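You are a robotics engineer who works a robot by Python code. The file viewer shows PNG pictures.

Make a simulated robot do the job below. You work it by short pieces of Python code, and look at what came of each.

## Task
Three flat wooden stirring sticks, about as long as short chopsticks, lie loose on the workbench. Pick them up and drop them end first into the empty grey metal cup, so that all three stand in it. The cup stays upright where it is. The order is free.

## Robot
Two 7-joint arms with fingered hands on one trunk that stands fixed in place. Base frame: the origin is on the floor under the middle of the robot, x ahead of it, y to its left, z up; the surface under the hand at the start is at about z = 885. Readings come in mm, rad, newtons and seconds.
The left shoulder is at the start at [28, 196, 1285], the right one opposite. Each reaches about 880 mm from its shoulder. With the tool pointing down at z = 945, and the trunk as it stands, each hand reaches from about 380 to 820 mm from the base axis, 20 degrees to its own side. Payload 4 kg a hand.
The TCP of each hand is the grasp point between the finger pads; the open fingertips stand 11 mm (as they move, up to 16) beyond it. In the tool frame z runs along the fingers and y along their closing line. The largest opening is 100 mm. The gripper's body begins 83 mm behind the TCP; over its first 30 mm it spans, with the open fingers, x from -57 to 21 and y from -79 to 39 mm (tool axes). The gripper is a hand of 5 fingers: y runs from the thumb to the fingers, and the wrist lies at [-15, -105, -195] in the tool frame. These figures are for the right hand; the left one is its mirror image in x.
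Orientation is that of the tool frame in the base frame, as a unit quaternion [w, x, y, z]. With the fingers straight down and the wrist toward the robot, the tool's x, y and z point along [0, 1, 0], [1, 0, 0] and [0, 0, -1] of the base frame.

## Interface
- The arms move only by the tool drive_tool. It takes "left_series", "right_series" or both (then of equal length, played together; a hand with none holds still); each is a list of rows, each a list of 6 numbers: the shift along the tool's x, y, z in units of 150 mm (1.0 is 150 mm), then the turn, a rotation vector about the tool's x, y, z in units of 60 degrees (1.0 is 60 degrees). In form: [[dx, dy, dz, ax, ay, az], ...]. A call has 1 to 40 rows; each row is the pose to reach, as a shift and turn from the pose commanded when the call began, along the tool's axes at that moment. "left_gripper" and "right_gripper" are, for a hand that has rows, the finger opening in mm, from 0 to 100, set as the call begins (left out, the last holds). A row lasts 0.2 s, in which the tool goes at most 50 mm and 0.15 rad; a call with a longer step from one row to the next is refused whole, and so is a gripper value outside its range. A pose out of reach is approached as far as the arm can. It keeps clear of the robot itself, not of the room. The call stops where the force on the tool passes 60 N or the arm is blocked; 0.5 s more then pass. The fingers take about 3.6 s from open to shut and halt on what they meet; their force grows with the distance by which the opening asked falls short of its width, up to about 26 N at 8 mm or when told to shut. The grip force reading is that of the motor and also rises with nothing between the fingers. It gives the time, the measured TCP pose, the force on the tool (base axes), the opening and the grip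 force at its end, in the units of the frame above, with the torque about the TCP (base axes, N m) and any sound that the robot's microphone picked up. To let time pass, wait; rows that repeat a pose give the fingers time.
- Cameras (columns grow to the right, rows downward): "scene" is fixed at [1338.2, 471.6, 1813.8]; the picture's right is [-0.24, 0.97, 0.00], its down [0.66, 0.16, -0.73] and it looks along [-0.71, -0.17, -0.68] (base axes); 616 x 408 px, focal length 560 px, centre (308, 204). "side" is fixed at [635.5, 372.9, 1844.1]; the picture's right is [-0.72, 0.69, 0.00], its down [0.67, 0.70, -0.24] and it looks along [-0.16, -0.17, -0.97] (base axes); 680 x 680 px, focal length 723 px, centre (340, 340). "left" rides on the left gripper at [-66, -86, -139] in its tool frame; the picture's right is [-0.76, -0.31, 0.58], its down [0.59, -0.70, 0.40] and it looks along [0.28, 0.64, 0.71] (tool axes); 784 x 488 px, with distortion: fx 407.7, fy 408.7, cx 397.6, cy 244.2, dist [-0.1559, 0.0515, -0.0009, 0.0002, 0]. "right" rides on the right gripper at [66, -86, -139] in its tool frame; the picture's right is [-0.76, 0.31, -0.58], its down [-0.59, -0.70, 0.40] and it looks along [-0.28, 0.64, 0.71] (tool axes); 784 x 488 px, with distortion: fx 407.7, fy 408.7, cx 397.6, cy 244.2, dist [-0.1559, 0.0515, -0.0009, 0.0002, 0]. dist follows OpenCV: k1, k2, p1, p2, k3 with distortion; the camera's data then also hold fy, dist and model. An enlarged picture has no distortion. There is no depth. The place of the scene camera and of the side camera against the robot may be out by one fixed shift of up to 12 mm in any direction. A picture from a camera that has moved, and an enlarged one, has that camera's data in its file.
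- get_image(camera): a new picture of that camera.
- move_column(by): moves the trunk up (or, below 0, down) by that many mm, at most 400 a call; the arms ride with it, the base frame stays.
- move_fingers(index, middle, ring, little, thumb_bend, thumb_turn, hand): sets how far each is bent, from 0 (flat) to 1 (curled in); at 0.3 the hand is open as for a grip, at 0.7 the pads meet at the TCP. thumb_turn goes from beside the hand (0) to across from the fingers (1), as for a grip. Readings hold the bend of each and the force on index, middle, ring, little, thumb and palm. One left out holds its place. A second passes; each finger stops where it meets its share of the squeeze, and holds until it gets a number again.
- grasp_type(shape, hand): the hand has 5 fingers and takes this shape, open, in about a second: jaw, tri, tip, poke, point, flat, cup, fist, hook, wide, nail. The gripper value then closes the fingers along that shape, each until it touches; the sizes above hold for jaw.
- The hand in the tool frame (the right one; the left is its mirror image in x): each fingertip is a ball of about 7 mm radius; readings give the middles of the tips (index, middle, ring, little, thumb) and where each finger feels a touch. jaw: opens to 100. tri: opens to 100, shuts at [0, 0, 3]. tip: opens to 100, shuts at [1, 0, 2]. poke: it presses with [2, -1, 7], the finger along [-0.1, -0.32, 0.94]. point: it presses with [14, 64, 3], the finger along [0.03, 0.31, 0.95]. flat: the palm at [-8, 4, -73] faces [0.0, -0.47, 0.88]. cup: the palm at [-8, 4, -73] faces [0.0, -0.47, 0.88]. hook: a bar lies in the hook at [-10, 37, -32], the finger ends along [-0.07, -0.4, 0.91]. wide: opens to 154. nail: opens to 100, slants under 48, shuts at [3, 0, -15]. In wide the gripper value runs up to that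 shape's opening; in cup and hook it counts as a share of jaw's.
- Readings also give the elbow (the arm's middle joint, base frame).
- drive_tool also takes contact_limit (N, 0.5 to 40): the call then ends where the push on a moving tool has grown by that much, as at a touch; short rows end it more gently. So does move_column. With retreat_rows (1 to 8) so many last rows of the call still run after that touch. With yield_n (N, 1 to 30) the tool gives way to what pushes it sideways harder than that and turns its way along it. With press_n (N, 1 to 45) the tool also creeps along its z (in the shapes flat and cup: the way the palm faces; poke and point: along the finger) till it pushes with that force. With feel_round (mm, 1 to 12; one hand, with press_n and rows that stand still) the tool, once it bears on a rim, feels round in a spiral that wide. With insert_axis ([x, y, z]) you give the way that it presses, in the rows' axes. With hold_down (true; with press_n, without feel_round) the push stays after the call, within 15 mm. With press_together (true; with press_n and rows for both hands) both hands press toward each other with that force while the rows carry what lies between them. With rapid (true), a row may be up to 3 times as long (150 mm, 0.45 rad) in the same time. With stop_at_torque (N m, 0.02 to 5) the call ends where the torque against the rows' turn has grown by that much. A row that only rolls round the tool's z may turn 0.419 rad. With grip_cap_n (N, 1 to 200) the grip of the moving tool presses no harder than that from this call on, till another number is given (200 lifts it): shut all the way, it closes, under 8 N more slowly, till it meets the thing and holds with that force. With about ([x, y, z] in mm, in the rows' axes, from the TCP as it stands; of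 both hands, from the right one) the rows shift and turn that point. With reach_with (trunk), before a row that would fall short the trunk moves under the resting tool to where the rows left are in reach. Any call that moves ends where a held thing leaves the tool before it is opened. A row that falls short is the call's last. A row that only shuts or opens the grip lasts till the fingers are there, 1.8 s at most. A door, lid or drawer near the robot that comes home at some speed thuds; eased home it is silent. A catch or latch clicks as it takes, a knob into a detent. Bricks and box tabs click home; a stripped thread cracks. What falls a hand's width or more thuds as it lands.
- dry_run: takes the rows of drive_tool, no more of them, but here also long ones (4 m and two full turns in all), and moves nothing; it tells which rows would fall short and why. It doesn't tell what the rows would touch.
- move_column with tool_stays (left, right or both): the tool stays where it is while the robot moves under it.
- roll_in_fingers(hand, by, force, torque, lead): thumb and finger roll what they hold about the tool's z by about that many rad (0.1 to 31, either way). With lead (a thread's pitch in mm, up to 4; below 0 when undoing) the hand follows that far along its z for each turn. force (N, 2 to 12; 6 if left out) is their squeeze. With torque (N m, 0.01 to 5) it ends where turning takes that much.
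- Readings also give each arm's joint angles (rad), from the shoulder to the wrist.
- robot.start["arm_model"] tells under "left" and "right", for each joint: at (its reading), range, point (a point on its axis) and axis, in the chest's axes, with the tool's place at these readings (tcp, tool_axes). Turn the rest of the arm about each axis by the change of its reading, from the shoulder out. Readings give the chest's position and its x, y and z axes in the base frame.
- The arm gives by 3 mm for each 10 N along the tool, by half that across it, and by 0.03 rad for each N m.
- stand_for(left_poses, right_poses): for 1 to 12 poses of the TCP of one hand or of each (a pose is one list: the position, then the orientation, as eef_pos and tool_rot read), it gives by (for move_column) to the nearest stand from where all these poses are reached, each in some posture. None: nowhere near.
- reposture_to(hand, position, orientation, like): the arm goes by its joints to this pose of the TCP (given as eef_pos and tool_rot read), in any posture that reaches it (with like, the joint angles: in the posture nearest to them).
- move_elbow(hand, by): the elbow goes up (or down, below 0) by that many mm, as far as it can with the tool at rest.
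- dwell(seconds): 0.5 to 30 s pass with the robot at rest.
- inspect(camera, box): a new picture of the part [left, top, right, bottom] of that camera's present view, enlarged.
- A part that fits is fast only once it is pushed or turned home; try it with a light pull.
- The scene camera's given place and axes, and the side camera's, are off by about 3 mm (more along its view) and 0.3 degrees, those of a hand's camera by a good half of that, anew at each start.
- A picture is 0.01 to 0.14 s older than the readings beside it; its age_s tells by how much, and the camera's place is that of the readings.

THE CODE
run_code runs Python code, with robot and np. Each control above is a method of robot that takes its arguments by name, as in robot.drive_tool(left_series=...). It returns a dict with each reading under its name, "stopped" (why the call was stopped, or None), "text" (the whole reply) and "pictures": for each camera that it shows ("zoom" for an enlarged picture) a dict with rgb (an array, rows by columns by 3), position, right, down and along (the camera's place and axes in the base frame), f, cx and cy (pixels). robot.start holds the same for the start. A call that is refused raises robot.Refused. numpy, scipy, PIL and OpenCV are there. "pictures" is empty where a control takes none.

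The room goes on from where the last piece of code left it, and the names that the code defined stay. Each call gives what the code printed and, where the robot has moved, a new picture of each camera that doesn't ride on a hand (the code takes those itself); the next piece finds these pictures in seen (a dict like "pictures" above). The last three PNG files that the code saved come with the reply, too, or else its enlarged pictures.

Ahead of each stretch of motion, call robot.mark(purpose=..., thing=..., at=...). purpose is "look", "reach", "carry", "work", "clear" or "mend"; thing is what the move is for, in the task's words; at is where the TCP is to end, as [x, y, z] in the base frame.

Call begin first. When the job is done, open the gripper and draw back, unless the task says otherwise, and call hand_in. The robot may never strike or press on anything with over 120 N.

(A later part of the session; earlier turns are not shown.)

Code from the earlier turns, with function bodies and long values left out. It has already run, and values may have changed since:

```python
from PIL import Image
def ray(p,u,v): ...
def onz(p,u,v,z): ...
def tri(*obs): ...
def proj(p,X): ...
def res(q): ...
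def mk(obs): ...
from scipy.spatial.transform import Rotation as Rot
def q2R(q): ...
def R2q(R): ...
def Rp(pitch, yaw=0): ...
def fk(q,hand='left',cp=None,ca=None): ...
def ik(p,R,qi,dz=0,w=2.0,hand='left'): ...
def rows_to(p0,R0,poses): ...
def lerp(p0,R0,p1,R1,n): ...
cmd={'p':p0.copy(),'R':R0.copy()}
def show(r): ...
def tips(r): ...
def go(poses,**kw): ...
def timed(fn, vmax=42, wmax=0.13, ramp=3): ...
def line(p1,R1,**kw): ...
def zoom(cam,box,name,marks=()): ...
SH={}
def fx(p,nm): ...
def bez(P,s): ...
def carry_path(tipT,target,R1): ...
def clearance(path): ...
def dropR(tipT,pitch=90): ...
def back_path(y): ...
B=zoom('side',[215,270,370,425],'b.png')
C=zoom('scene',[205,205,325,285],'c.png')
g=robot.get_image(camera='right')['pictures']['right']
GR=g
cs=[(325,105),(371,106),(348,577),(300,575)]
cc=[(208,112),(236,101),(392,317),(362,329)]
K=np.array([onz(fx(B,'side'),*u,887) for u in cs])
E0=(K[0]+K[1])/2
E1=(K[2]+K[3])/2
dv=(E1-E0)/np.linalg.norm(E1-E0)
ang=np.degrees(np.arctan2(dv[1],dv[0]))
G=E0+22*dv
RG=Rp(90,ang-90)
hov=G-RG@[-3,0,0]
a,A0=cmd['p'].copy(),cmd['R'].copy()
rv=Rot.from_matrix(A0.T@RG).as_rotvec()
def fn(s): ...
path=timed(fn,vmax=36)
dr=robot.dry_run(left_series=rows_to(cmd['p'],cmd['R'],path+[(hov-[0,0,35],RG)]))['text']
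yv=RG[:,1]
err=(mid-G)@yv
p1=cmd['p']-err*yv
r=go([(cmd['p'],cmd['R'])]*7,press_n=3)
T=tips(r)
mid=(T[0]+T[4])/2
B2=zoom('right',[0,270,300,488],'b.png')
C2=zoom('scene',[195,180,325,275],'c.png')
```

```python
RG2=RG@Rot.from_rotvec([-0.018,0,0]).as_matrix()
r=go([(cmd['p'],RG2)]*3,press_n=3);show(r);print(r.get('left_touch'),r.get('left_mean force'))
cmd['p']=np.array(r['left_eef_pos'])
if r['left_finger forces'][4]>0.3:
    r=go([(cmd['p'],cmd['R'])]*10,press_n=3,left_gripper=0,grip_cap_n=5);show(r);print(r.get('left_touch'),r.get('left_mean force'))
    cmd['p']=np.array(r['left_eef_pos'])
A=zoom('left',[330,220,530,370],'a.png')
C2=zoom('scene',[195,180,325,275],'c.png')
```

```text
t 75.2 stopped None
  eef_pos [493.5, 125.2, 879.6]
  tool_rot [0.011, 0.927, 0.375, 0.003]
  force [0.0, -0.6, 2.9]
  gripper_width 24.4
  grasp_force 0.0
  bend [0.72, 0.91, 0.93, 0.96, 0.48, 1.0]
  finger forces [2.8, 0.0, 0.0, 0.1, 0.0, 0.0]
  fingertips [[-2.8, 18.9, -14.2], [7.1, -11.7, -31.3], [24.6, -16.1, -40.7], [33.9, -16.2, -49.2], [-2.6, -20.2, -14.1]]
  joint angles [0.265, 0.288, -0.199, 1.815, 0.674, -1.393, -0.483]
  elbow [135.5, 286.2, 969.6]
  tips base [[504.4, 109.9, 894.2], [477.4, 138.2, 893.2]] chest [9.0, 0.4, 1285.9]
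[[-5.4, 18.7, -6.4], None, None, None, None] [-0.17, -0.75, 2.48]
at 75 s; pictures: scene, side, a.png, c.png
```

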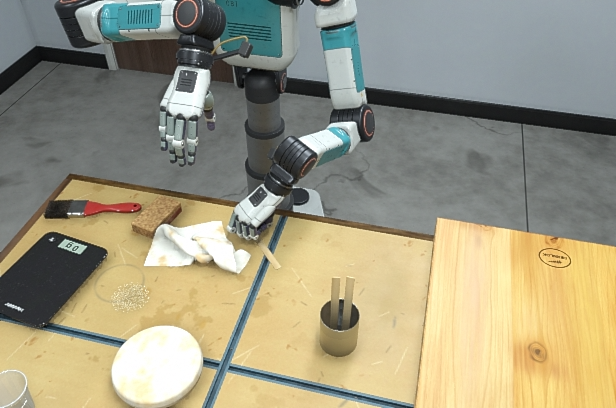

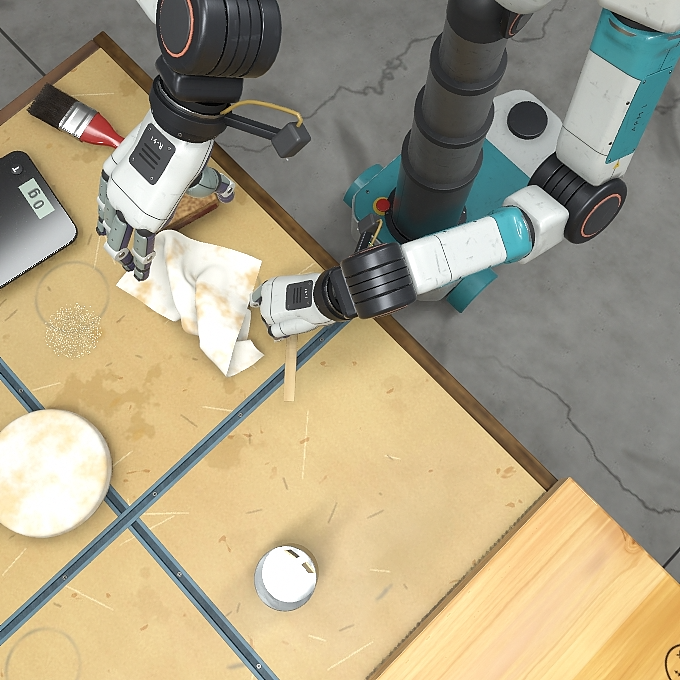

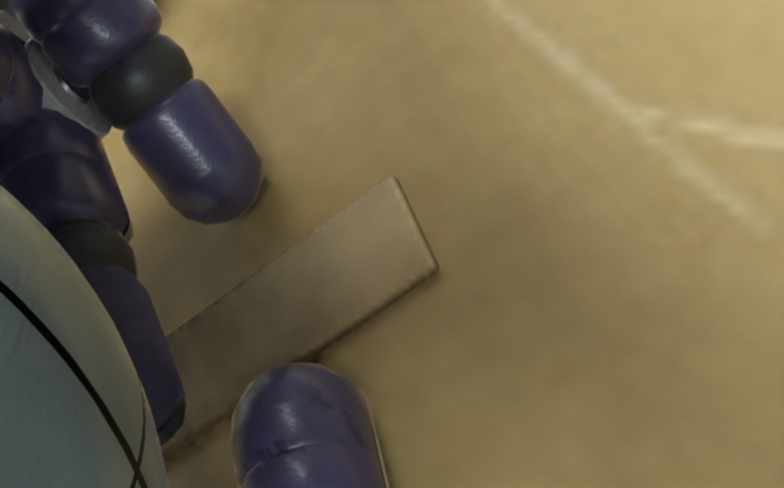

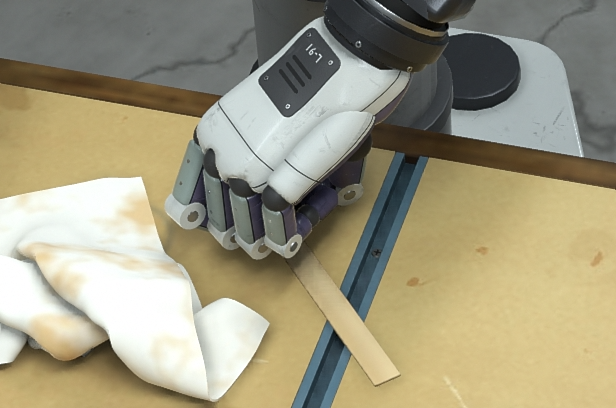

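```python
r=go([(cmd['p'],cmd['R'])]*10,press_n=3,left_gripper=0,grip_cap_n=5);show(r);print(r.get('left_touch'),r.get('left_mean force'))
cmd['p']=np.array(r['left_eef_pos'])
A=zoom('left',[330,220,530,370],'a.png')
C2=zoom('scene',[195,180,325,275],'c.png')
```

```text
t 78.4 stopped None
  eef_pos [493.4, 125.6, 878.7]
  tool_rot [0.008, 0.927, 0.375, 0.002]
  force [-0.6, 0.6, 1.4]
  gripper_width 7.0
  grasp_force 4.3
  bend [0.76, 1.0, 1.0, 1.0, 0.47, 1.0]
  finger forces [7.1, 0.0, 0.1, 0.1, 6.9, 0.0]
  fingertips [[-4.6, 10.8, -15.3], [7.8, -15.2, -45.8], [22.6, -18.7, -52.5], [32.2, -17.5, -61.4], [-3.3, -13.3, -14.5]]
  joint angles [0.265, 0.288, -0.201, 1.815, 0.672, -1.395, -0.483]
  elbow [135.5, 286.2, 969.6]
  tips base [[497.5, 114.8, 894.2], [481.6, 133.1, 893.0]] chest [9.2, 0.5, 1285.8]
[[0.4, 7.8, -7.6], None, None, None, [1.3, -7.4, -6.8]] [-0.7, 0.64, 2.69]
at 78 s; pictures: scene, side, a.png, c.png
```

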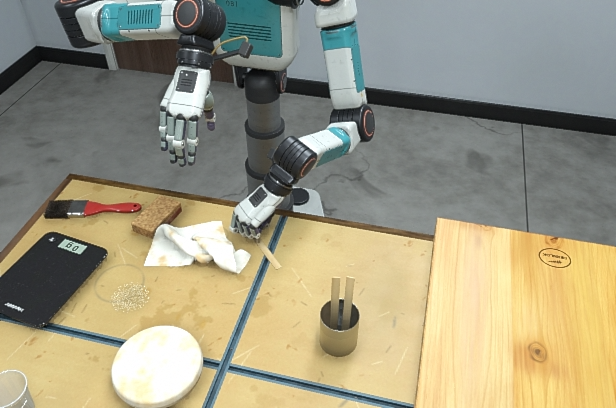

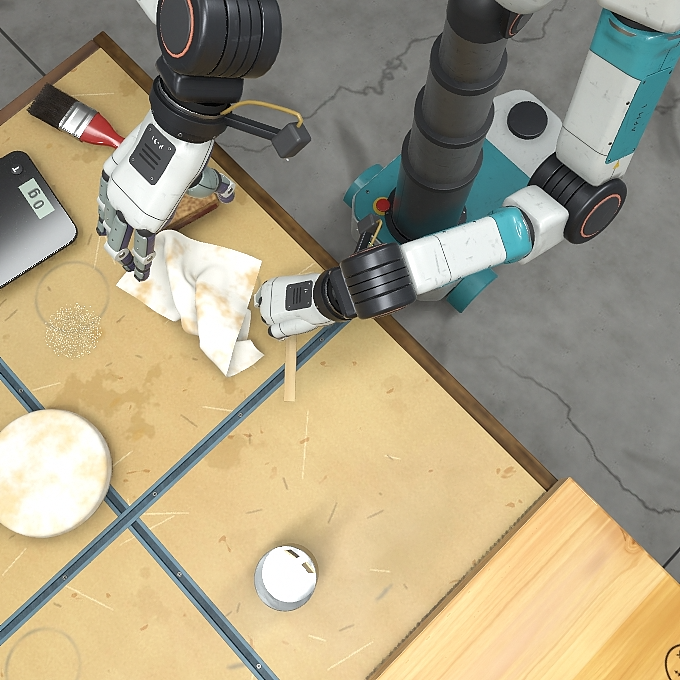

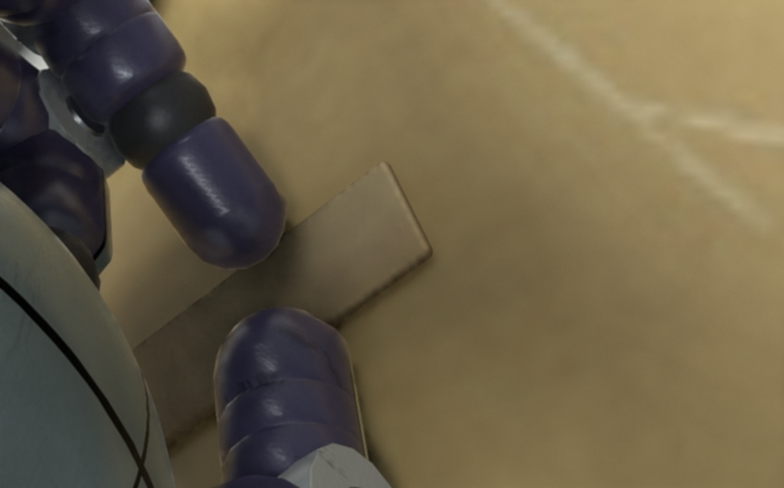

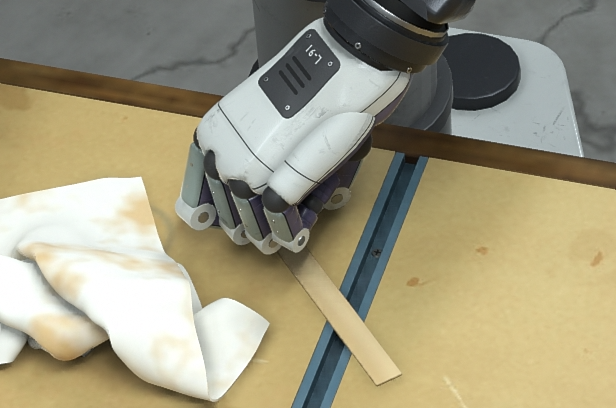

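```python
r=go([(cmd['p']+[0,0,h],cmd['R']) for h in (4,11,19,27,35,42)]);show(r);print(r.get('left_touch'))
A=zoom('left',[330,220,530,370],'a.png')
B2=zoom('side',[215,270,370,425],'b.png')
C2=zoom('scene',[195,180,325,275],'c.png')
```

```text
t 79.7 stopped stopped in row 5 (left hand): the held thing left the tool; the commanded pose is now the measured one
  eef_pos [493.0, 126.0, 910.0]
  tool_rot [0.008, 0.927, 0.375, 0.002]
  force [-0.2, -0.3, -0.1]
  gripper_width 0.0
  grasp_force 0.0
  bend [0.79, 0.94, 0.96, 0.98, 0.48, 1.0]
  finger forces [0.0, 0.0, 0.0, 0.0, 0.0, 0.0]
  fingertips [[-4.8, 5.7, -17.2], [8.6, -14.0, -36.5], [23.9, -18.6, -44.0], [33.4, -17.4, -52.4], [-2.7, -9.2, -16.5]]
  joint angles [0.302, 0.298, -0.195, 1.874, 0.684, -1.471, -0.433]
  elbow [146.9, 291.4, 976.6]
  tips base [[493.3, 118.8, 927.3], [484.5, 131.0, 926.4]] chest [9.1, 0.5, 1285.9]
None
at 80 s; pictures: scene, side, a.png, b.png, c.png
```

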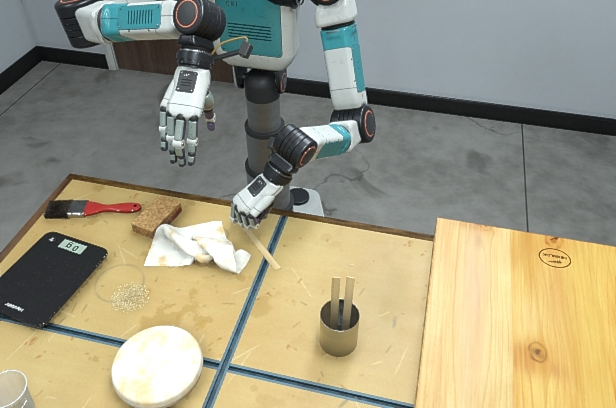

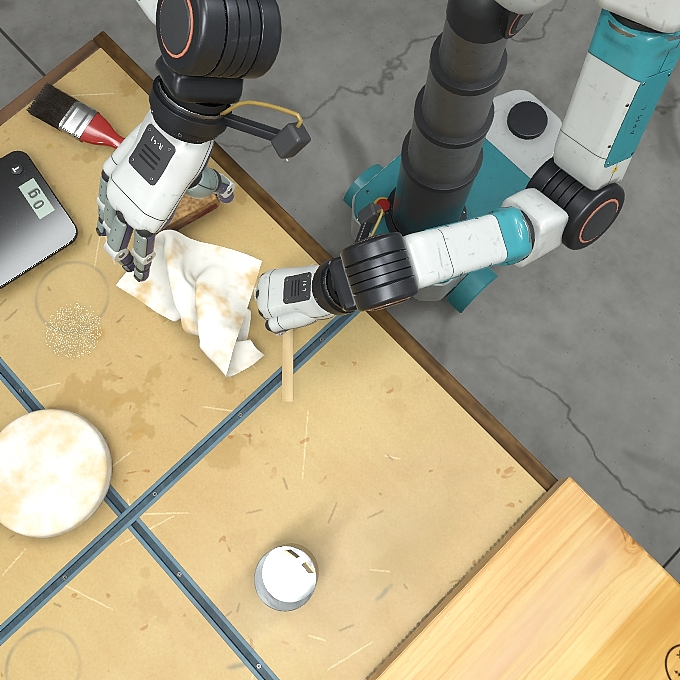

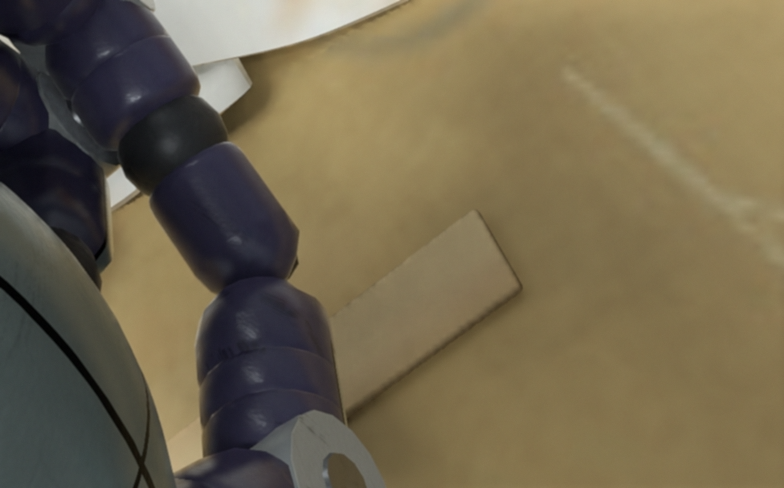

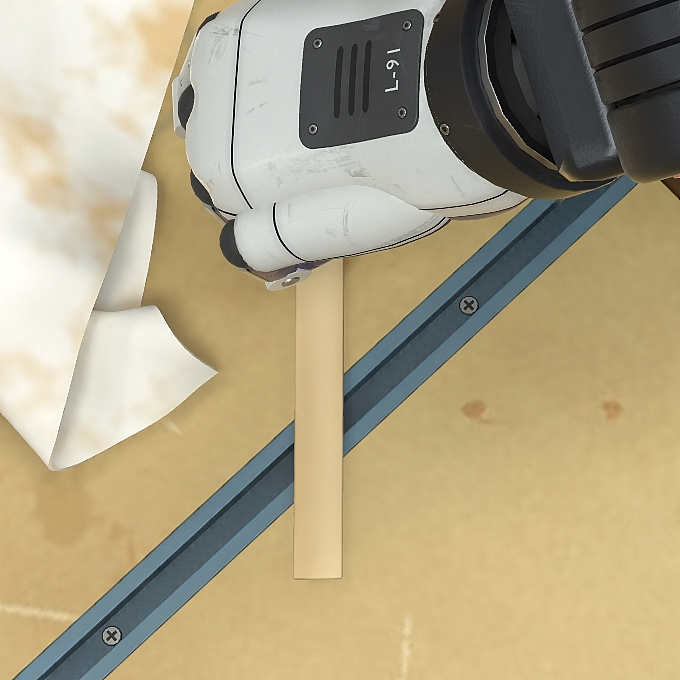

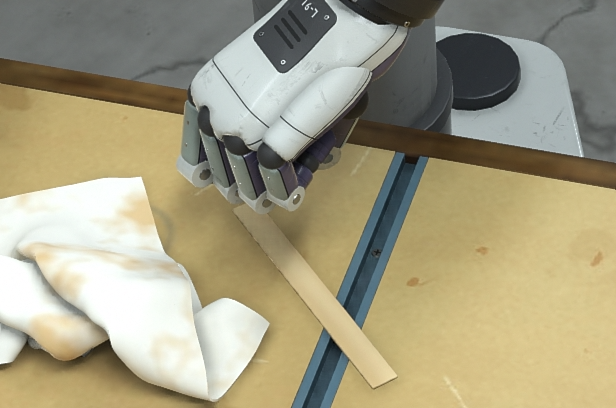

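```python
b=fx(B2,'side')
F=(onz(b,294,579,887)+onz(b,342,578,887))/2;M=(onz(b,296,295,887)+onz(b,343.5,294,887))/2
dv=(F-M)/np.linalg.norm(F-M);ang=np.degrees(np.arctan2(dv[1],dv[0]));E0=F-150*dv;print(F,ang,E0,onz(fx(C2,'scene'),234,209,887),(onz(A,476,210,887)+onz(A,522,288,887))/2)
print('track',onz(fx(B,'side'),609,131,885),onz(fx(B,'side'),648,172,885))
G=E0+60*dv;RG=Rp(90,ang-90);tilt=Rot.from_rotvec([-0.018,0,0]).as_matrix();print(G)
cmd['p']=np.array(r['left_eef_pos']);cmd['R']=q2R(r['left_tool_rot'])
pg=np.r_[G[:2],879];ps=np.array([424,140,879.]);RS=Rp(90,-90)
test=[(pg,RG)]+lerp(pg,RG,ps,RS,5)+[(ps+[0,0,40],RS)]+lerp(ps+[0,0,40],RS,[345,140,905],Rp(0),12)+[(np.array([355,140,887]),Rp(0)),(np.array([400,140,887]),Rp(0))]+lerp(np.array([400,140,887]),Rp(0),[730,374,1140],Rp(90),12)
print(robot.dry_run(left_series=rows_to(cmd['p'],cmd['R'],test))['text'])
q=np.array(r['left_joint angles'])
for p,R in test[:22]:
    q,e,pts=ik(p,R,q);print(p.round(),q.round(2),round(e,1),pts[3].round(),pts[5].round())
Z=zoom('scene',[255,200,305,232],'c.png')
```

```text
[584.499 212.196 887.   ] 46.840239916306466 [481.893 102.779 887.   ] [486.386  98.32  887.   ] [483.665 105.714 887.   ]
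track [421.447 170.981 885.   ] [421.947 189.128 885.   ]
[522.935 146.546 887.   ]
left hand would fall short: row 28, 29, 30, 31, 32, 33 (row 28: joint 5 at its end (1 is at the shoulder); short by 15.0 mm and 0.052 rad; another posture of the arm reaches the last pose; with reach_with the robot looks for a place from which the rows are in reach)
left fingertips at the last pose, as now bent (base frame): [[734.0, 368.0, 1158.0], [715.0, 382.0, 1177.0], [711.0, 397.0, 1185.0], [712.0, 406.0, 1193.0], [720.0, 370.0, 1157.0]]
[523. 147. 879.] [ 0.34  0.29 -0.19  1.71  0.67 -1.38 -0.48] 0.0 [158. 290. 981.] [ 456.  230. 1074.]
[503. 145. 879.] [ 0.33  0.33 -0.2   1.73  0.79 -1.42 -0.62] 0.0 [153. 303. 983.] [ 451.  238. 1074.]
[483. 144. 879.] [ 0.32  0.37 -0.21  1.74  0.89 -1.47 -0.74] 0.0 [149. 314. 986.] [ 447.  244. 1074.]
[464. 143. 879.] [ 0.31  0.4  -0.23  1.75  0.98 -1.52 -0.87] 0.0 [147. 323. 989.] [ 444.  247. 1074.]
[444. 141. 879.] [ 0.31  0.43 -0.25  1.76  1.06 -1.58 -0.98] 0.0 [146. 331. 992.] [ 442.  248. 1074.]
[424. 140. 879.] [ 0.31  0.45 -0.28  1.77  1.13 -1.64 -1.09] 0.0 [145. 338. 995.] [ 439.  245. 1074.]
[424. 140. 919.] [ 0.36  0.46 -0.26  1.84  1.17 -1.71 -1.01] 0.0 [ 157.  342. 1002.] [ 439.  245. 1114.]
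[417. 140. 918.] [ 0.21  0.46 -0.15  1.94  1.17 -1.57 -1.03] 0.0 [115. 343. 987.] [ 402.  264. 1101.]
[411. 140. 917.] [ 0.07  0.43 -0.04  2.03  1.16 -1.44 -1.08] 0.0 [ 71. 337. 974.] [ 364.  279. 1084.]
[404. 140. 916.] [-0.08  0.37  0.05  2.09  1.18 -1.3  -1.16] 0.0 [ 26. 320. 965.] [ 327.  288. 1062.]
[398. 140. 914.] [-0.2   0.28  0.13  2.12  1.23 -1.16 -1.27] 0.0 [-17. 296. 959.] [ 292.  293. 1036.]
[391. 140. 913.] [-0.31  0.19  0.19  2.13  1.32 -1.03 -1.43] 0.0 [-54. 265. 959.] [ 259.  292. 1008.]
[384. 140. 912.] [-0.39  0.07  0.24  2.11  1.46 -0.95 -1.64] 0.0 [-83. 227. 961.] [230. 285. 977.]
[378. 140. 911.] [-0.44 -0.07  0.29  2.06  1.63 -0.92 -1.87] 0.0 [-100.  182.  966.] [204. 274. 945.]
[371. 140. 910.] [-0.46 -0.21  0.35  2.    1.81 -0.96 -2.1 ] 0.0 [-105.  136.  974.] [183. 257. 913.]
[365. 140. 908.] [-0.46 -0.33  0.41  1.92  1.98 -1.04 -2.29] 0.0 [-101.   96.  982.] [167. 236. 881.]
[358. 140. 907.] [-0.46 -0.38  0.4   1.82  2.19 -1.09 -2.48] 0.0 [-99.  79. 988.] [156. 212. 851.]
[352. 140. 906.] [-0.47 -0.38  0.35  1.72  2.43 -1.13 -2.67] 0.0 [-100.   78.  989.] [150. 185. 824.]
[345. 140. 905.] [-0.45 -0.38  0.3   1.6   2.65 -1.22 -2.84] 0.0 [-95.  77. 987.] [150. 155. 800.]
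[355 140 887] [-0.4  -0.36  0.31  1.51  2.66 -1.26 -2.86] 0.0 [-79.  83. 979.] [160. 155. 782.]
[400 140 887] [-0.29 -0.35  0.32  1.44  2.65 -1.21 -2.87] 0.0 [-45.  88. 967.] [205. 155. 782.]
[428. 160. 908.] [-0.32 -0.33  0.29  1.64  2.59 -0.92 -2.77] 0.0 [-54.  93. 968.] [220. 175. 829.]
at 80 s; pictures: scene, side, c.png
```

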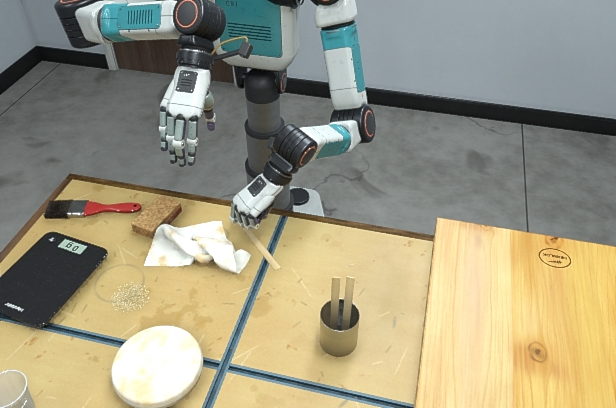

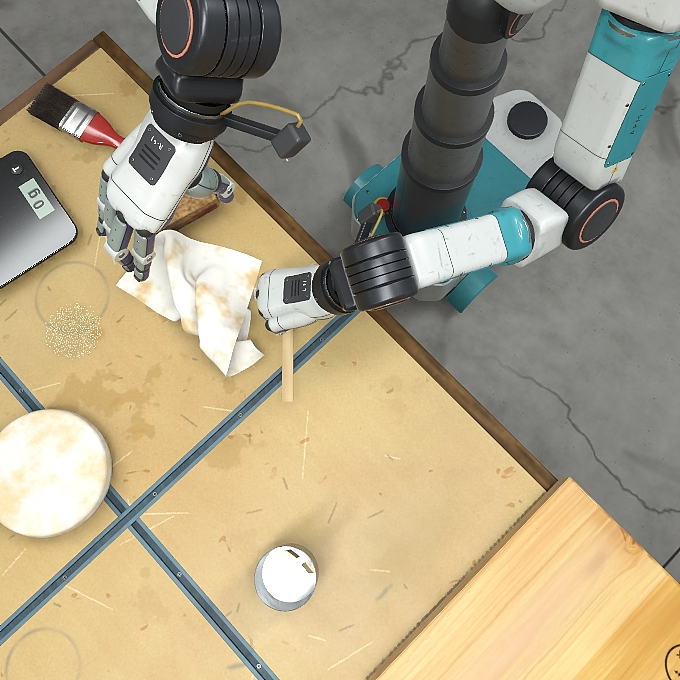

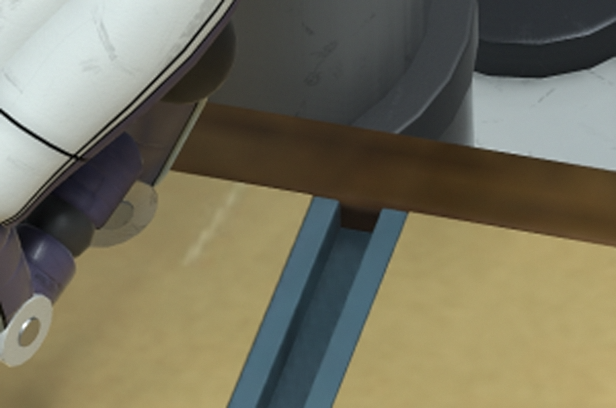

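```python
def sm(s,a,b):
    u=min(1,max(0,(s-a)/(b-a)));return u*u*(3-2*u)
def regrip_fn(a,e,yaw0,yaw1,k1,k2):
    def fn(s):
        return bez([a,a+[0,0,90],e+[-10,0,110],e],s),Rp(90*(1-sm(s,k2,0.95)),yaw0+(yaw1-yaw0)*sm(s,0.05,k1))
    return fn
for yaw1 in (0,10):
  for k1,k2 in ((0.5,0.3),(0.6,0.2),(0.45,0.45)):
    RS=Rp(90,-90+yaw1)
    fn=regrip_fn(ps,np.array([355,145,887.]),-90+yaw1,yaw1,k1,k2)
    test=[(pg,RG)]+lerp(pg,RG,ps,RS,3)+[fn(s) for s in np.linspace(0.05,1,19)]+[(np.array([400,145,887]),Rp(0,yaw1)),(np.array([410,150,960]),Rp(5,yaw1))]+lerp(np.array([410,150,960]),Rp(5,yaw1),[730,374,1140],Rp(90),12)
    print(yaw1,k1,k2,robot.dry_run(left_series=rows_to(cmd['p'],cmd['R'],test))['text'].split('\n')[0])
```

```text
0 0.5 0.3 every row is in reach
0 0.6 0.2 every row is in reach
0 0.45 0.45 left hand would fall short: row 16, 19 (row 16: joint 4 at its end (1 is at the shoulder); short by 8.0 mm and 0.227 rad; another posture of the arm reaches the last pose; with reach_with the robot looks for a place from which the rows are in reach)
10 0.5 0.3 every row is in reach
10 0.6 0.2 every row is in reach
10 0.45 0.45 every row is in reach
at 80 s; pictures: scene, side
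```

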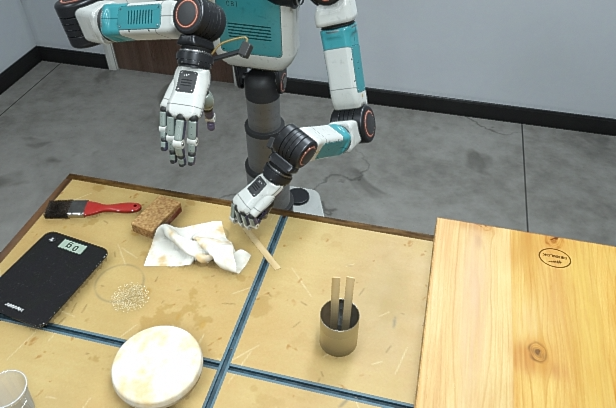

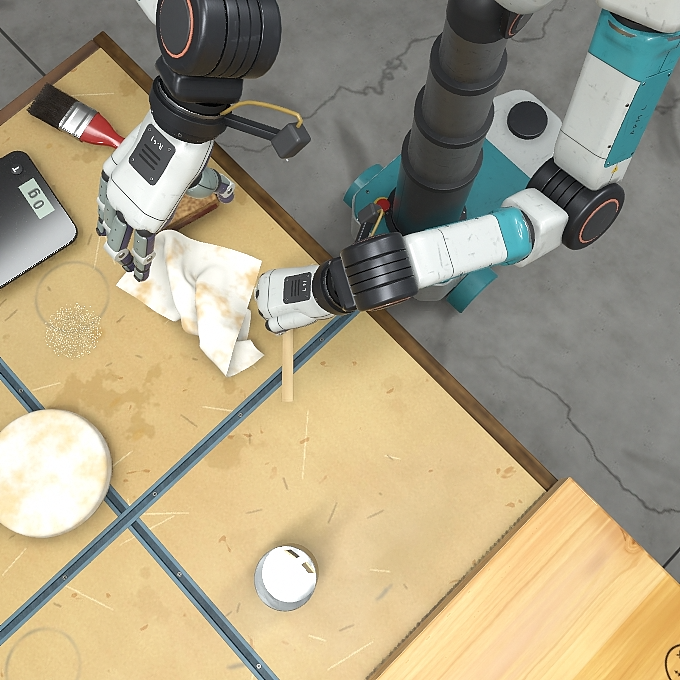

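```python
print('cloth',tri((fx(B,'side'),157,306),(fx(C,'scene'),190,227)),tri((fx(B,'side'),218,372),(fx(C,'scene'),237,257)))
G=E0+[0.3,0.6,0]+52*dv
pg=G-RG@[-2.7,0,0];pg[2]=882.5
a,A0=cmd['p'].copy(),cmd['R'].copy();R1=RG@tilt;rv=Rot.from_matrix(A0.T@R1).as_rotvec()
def fn(s): return bez([a,np.r_[pg[:2],a[2]],np.r_[pg[:2],a[2]-5],pg],s),A0@Rot.from_rotvec(rv*sm(s,0,.6)).as_matrix()
path=timed(fn,vmax=7,ramp=2);print(len(path))
robot.mark(purpose='mend',thing='third wooden stirring stick',at=[float(pg[0]),float(pg[1]),879.])
r=go(path,left_gripper=24);show(r)
T=tips(r);mid=(T[0]+T[4])/2;err=(mid-G)@RG[:,1];print('err',err)
if not r['stopped'] and r['left_gripper_width']>18 and abs(err)<3:
    cmd['p']=np.array(r['left_eef_pos'])
    r=go([(cmd['p']-err*RG[:,1],cmd['R'])]*6,press_n=3);print(r['left_eef_pos'],r['left_finger forces'],r.get('left_touch'))
    cmd['p']=np.array(r['left_eef_pos'])
    if r['left_finger forces'][0]+r['left_finger forces'][4]>1.2:
        r=go([(cmd['p'],cmd['R'])]*9,press_n=3,left_gripper=0,grip_cap_n=5);show(r);print(r.get('left_touch'),r.get('left_mean force'))
        cmd['p']=np.array(r['left_eef_pos'])
A=zoom('left',[330,180,630,400],'a.png')
B2=zoom('side',[215,270,370,425],'b.png')
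C2=zoom('scene',[195,180,325,275],'c.png')
```

```text
cloth (array([563.726, 121.582, 904.316]), [1.9, 1.9]) (array([563.34 , 143.927, 889.737]), [0.3, 0.3])
10
t 82.1 stopped None
  eef_pos [519.3, 141.6, 882.3]
  tool_rot [0.008, 0.918, 0.397, 0.005]
  force [-0.2, -0.1, -0.2]
  gripper_width 23.3
  grasp_force 0.1
  bend [0.72, 0.91, 0.94, 0.96, 0.48, 1.0]
  finger forces [0.0, 0.0, 0.1, 0.0, 0.0, 0.0]
  fingertips [[-2.9, 19.3, -13.9], [8.9, -11.2, -31.9], [23.9, -18.0, -41.4], [34.3, -16.0, -49.2], [-3.3, -18.7, -15.3]]
  joint angles [0.325, 0.297, -0.187, 1.74, 0.674, -1.377, -0.475]
  elbow [153.7, 291.0, 981.9]
  tips base [[531.2, 126.4, 896.5], [503.2, 152.2, 897.2]] chest [9.2, 0.5, 1285.8]
err 0.9469362738151533
[520.0, 142.3, 878.9] [3.3, 0.0, 0.0, 0.1, 0.9, 0.0] [[-5.9, 17.8, -6.2], None, None, None, [1.8, -20.2, -6.8]]
t 86.5 stopped None
  eef_pos [519.9, 142.7, 878.7]
  tool_rot [0.009, 0.918, 0.397, 0.006]
  force [-1.6, 0.5, 3.7]
  gripper_width 7.6
  grasp_force 4.0
  bend [0.76, 1.0, 1.0, 1.0, 0.47, 1.0]
  finger forces [6.8, 0.0, 0.0, 0.1, 7.8, 0.1]
  fingertips [[-4.1, 11.2, -14.9], [7.9, -16.0, -45.0], [23.5, -19.0, -52.9], [32.4, -17.2, -60.8], [-3.1, -12.2, -14.9]]
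  joint angles [0.318, 0.298, -0.188, 1.733, 0.675, -1.363, -0.482]
  elbow [149.6, 290.5, 981.4]
  tips base [[525.0, 132.2, 893.8], [508.6, 149.0, 893.3]] chest [7.4, 1.6, 1285.8]
[[0.7, 8.1, -8.1], None, None, None, [1.6, -6.8, -7.0]] [-0.84, 0.49, 3.02]
at 87 s; pictures: scene, side, a.png, b.png, c.png
```

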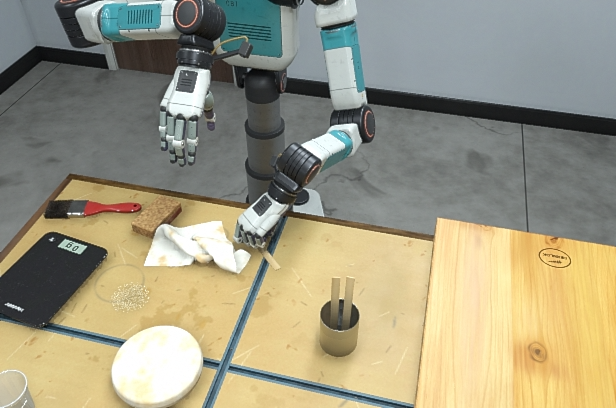

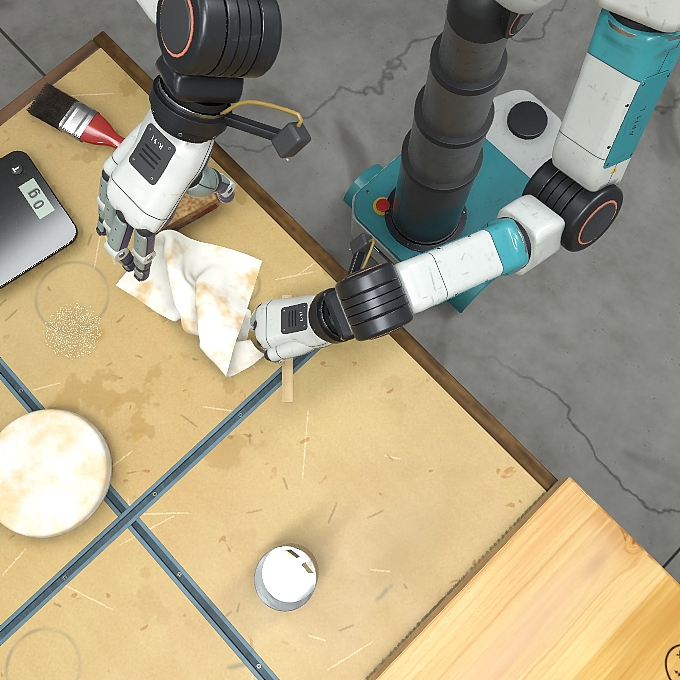

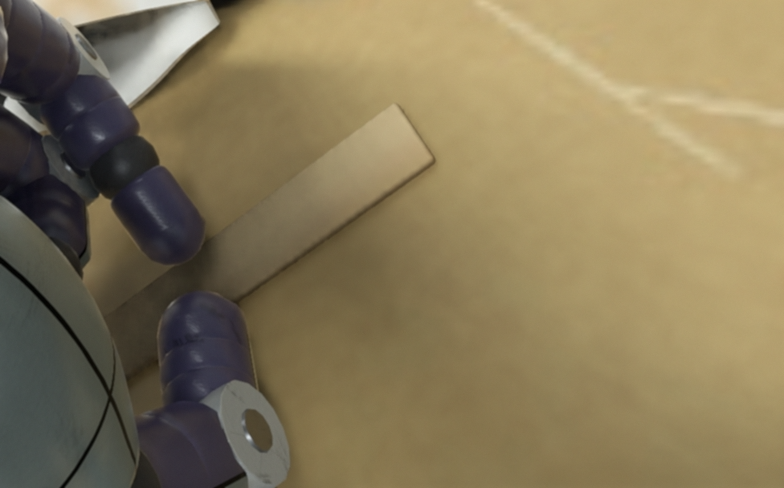

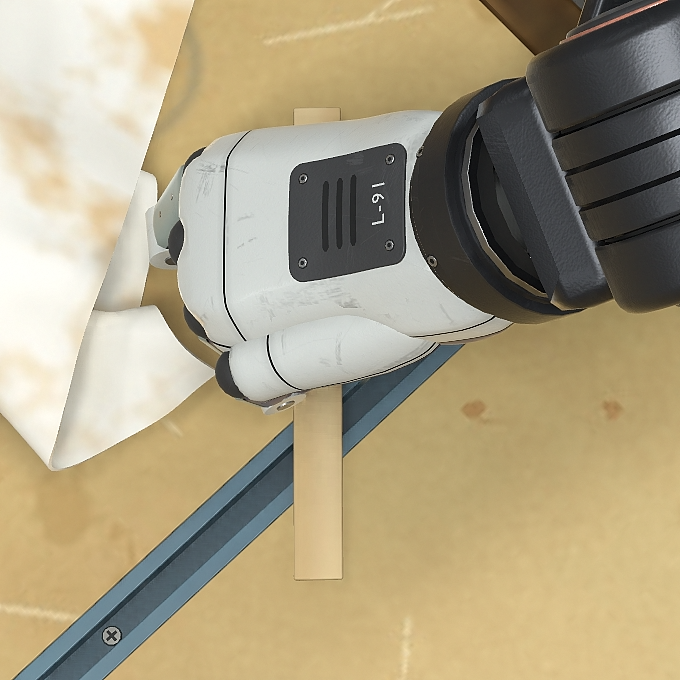

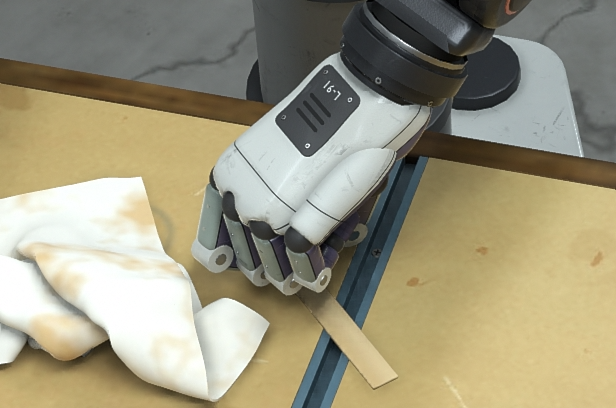

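```python
RS=Rp(90,-90)@tilt
path=line([420,146,cmd['p'][2]],RS,vmax=8,wmax=0.065);print(len(path))
robot.mark(purpose='mend',thing='third wooden stirring stick',at=[420,146,879])
r=go(path,press_n=2.5);show(r);print(r.get('left_touch'))
cmd['p']=np.array(r['left_eef_pos'])
A=zoom('left',[330,180,630,400],'a.png')
B2=zoom('right',[0,300,300,488],'b.png')
C2=zoom('scene',[210,165,340,260],'c.png')
```

```text
16
t 90.1 stopped None
  eef_pos [418.3, 145.4, 878.5]
  tool_rot [0.011, 1.0, 0.0, 0.004]
  force [1.2, 0.6, 3.3]
  gripper_width 7.4
  grasp_force 5.2
  bend [0.76, 1.0, 1.0, 1.0, 0.47, 1.0]
  finger forces [8.2, 0.0, 0.0, 0.0, 7.5, 0.0]
  fingertips [[-4.1, 11.2, -14.9], [7.9, -16.0, -45.0], [23.5, -19.0, -52.9], [32.4, -17.2, -60.8], [-3.0, -11.4, -15.2]]
  joint angles [0.295, 0.494, -0.283, 1.785, 1.182, -1.595, -1.101]
  elbow [137.0, 352.4, 994.2]
  tips base [[414.1, 134.5, 893.6], [415.2, 157.1, 893.4]] chest [7.6, 1.5, 1285.8]
[[0.1, 9.1, -8.1], None, None, None, [1.2, -7.9, -6.8]]
at 90 s; pictures: scene, side, a.png, b.png, c.png
```

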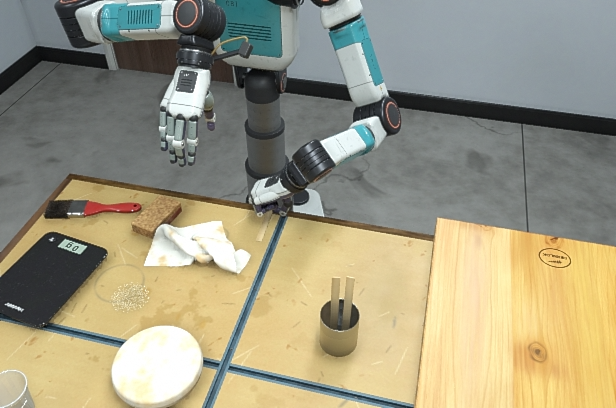

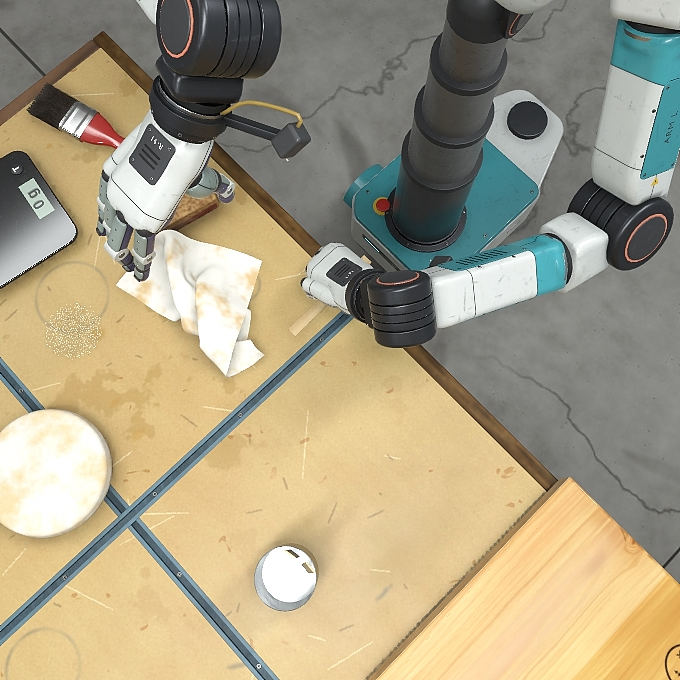

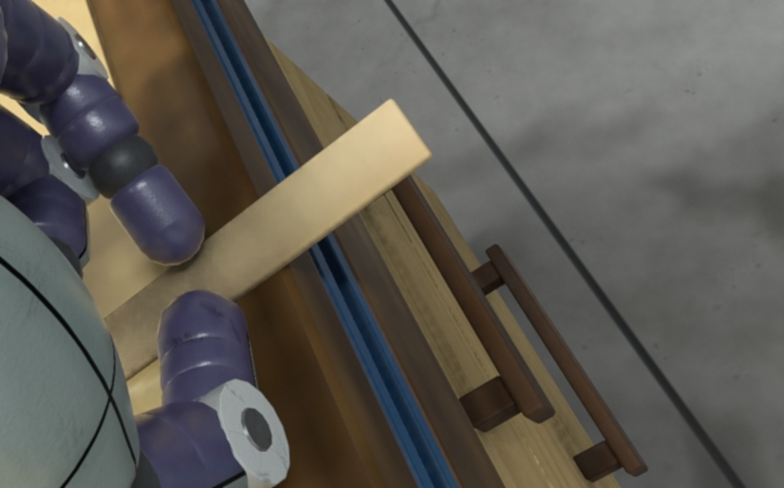

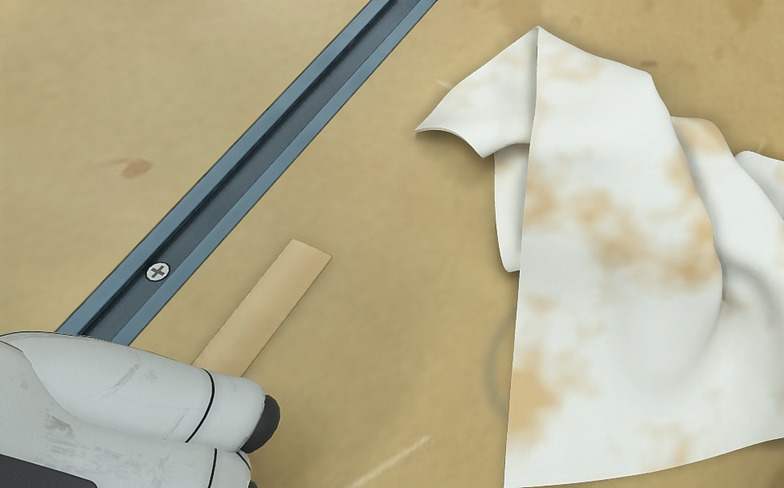

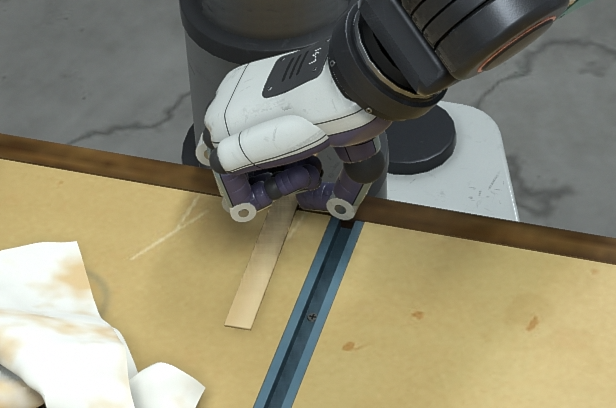

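```python
robot.mark(purpose='mend',thing='third wooden stirring stick',at=[338,146,887])
r=go([(cmd['p'],cmd['R'])],left_gripper=20);print(r['left_gripper_width'],r['left_finger forces'],r['stopped'])
cmd['p']=np.array(r['left_eef_pos'])
if r['left_gripper_width']>14:
    r=go(line(cmd['p']+[0,0,50],Rp(90,-90),vmax=20,ramp=2));print(r['left_eef_pos'],r['stopped'])
    cmd['p']=np.array(r['left_eef_pos'])
    a=cmd['p'].copy();e=np.array([336,146,887.])
    def fn(s): return bez([a,a+[-10,0,50],e+[-10,0,100],e],s),Rp(90*(1-sm(s,0.2,0.97)),-90+90*sm(s,-0.05,0.55)-90*sm(0,-0.05,0.55)*(1-sm(s,0,0.3)))
    path=timed(fn,wmax=0.14);print(len(path))
    for loc in ([0,-58,3],[0,-25,3],[0,58,3],[0,-68,-60]):
        print(loc,round(min(np.hypot(max(0,364-X[0]),max(0,X[2]-887)) for X in (p+R@loc for p,R in path))))
    test=path+[(np.array([382,146,887]),Rp(0)),(np.array([400,150,960]),Rp(5))]+lerp(np.array([400,150,960]),Rp(5),[715,374,1140],Rp(92),10)
    dr=robot.dry_run(left_series=rows_to(cmd['p'],cmd['R'],test))['text'];print(dr)
A=zoom('left',[330,180,700,440],'a.png')
```

```text
23.4 [2.7, 0.0, 0.1, 0.0, 0.0, 0.0] None
[418.4, 146.6, 928.3] None
23
[0, -58, 3] 25
[0, -25, 3] 25
[0, 58, 3] 42
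[0, -68, -60] 88
left hand would fall short: row 12, 13, 14, 15 (row 12: joint 4 at its end (1 is at the shoulder); short by 3.0 mm and 0.07 rad; another posture of the arm reaches the last pose; with reach_with the robot looks for a place from which the rows are in reach)
left fingertips at the last pose, as now bent (base frame): [[732.0, 371.0, 1153.0], [704.0, 382.0, 1172.0], [699.0, 398.0, 1181.0], [700.0, 408.0, 1189.0], [697.0, 371.0, 1155.0]]
at 93 s; pictures: scene, side, a.png
```

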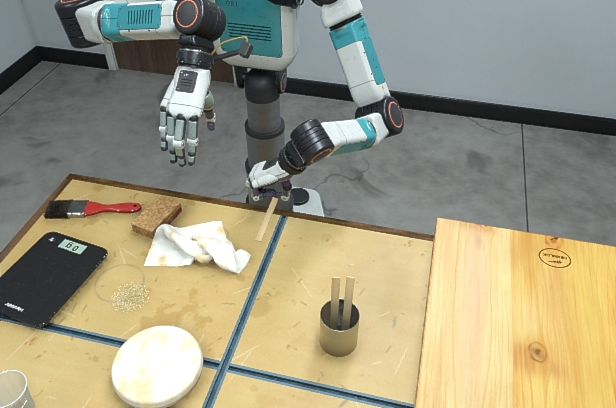

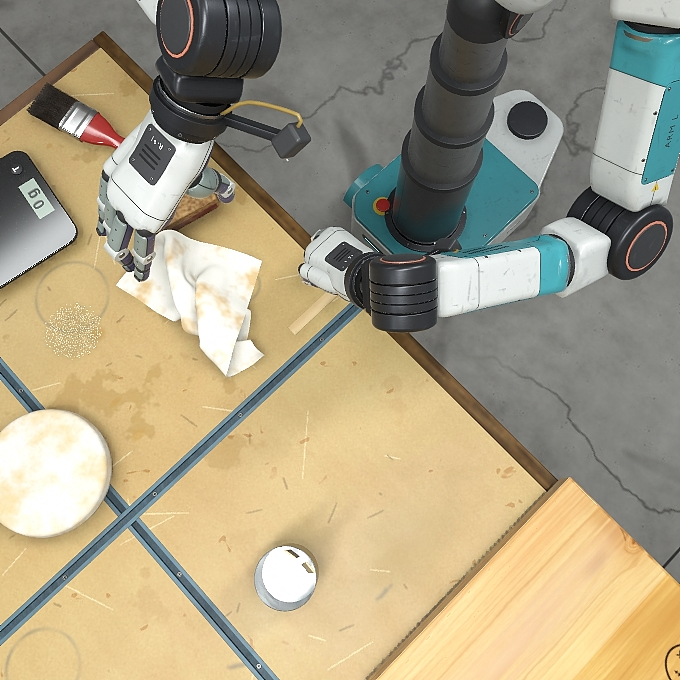

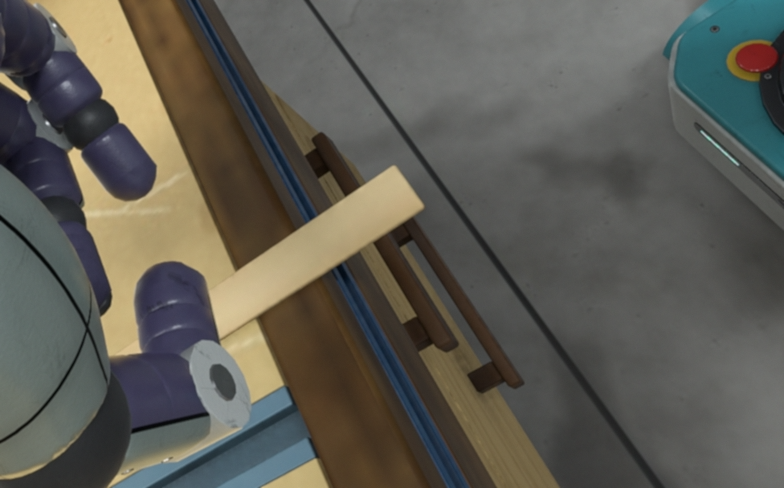

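```python
print('near end (hand cam)',onz(A,395,165,887),onz(A,425,208,887))
best=None
for c1,c2 in (([40,0,30],[0,0,85]),([70,0,25],[0,0,85]),([100,0,20],[0,0,85])):
    def fn(s): return bez([a,a+c1,e+c2,e],s),Rp(90*(1-sm(s,0.15,0.92)),-90+90*sm(s,0,0.5))
    path=timed(fn,wmax=0.14)
    cl=[round(min(np.hypot(max(0,364-X[0]),max(0,X[2]-887)) for X in (p+R@loc for p,R in path))) for loc in ([0,-58,3],[0,-25,3],[0,58,3],[0,-68,-60])]
    test=path+[(np.array([382,146,887]),Rp(0)),(np.array([400,150,960]),Rp(5))]+lerp(np.array([400,150,960]),Rp(5),[715,374,1140],Rp(92),10)
    dr=robot.dry_run(left_series=rows_to(cmd['p'],cmd['R'],test))['text'];print(len(path),cl,dr.split('\n')[0])
    if dr.startswith('every row') and cl[1]>18 and cl[0]>10: best=path;break
if best:
    r=robot.grasp_type(shape='tri',hand='left');print(r['left_fingertips'])
    r=go(best,left_gripper=26);show(r)
    A=zoom('left',[340,230,560,420],'a.png')
    B=zoom('side',[270,210,420,360],'b.png')
    C=zoom('scene',[215,160,345,255],'c.png')
```

```text
near end (hand cam) [367.547 136.762 887.   ] [367.508 152.021 887.   ]
23 [18, 20, 42, 81] every row is in reach
[[-8.1, 55.1, 0.0], [9.3, 49.9, 5.1], [23.9, -17.2, -41.4], [33.3, -16.6, -48.6], [-1.0, -55.1, 3.7]]
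t 99.1 stopped None
  eef_pos [336.9, 146.7, 885.4]
  tool_rot [0.501, 0.499, 0.501, 0.499]
  force [-0.1, -0.4, -0.2]
  gripper_width 26.8
  grasp_force 0.0
  bend [0.6, 0.6, 0.94, 0.96, 0.59, 1.0]
  finger forces [0.0, 0.0, 0.1, 0.0, 0.0, 0.0]
  fingertips [[-9.0, 20.4, 4.8], [8.9, 19.5, 3.8], [23.9, -17.2, -41.4], [32.1, -16.0, -48.6], [-0.1, -21.5, 3.6]]
  joint angles [-0.471, 0.045, -0.154, 1.527, 0.115, 1.201, -0.164]
  elbow [-113.0, 206.1, 968.5]
  tips base [[341.7, 137.8, 905.8], [340.5, 146.5, 863.9]] chest [7.8, -0.0, 1286.3]
at 99 s; pictures: scene, side, a.png, b.png, c.png
```

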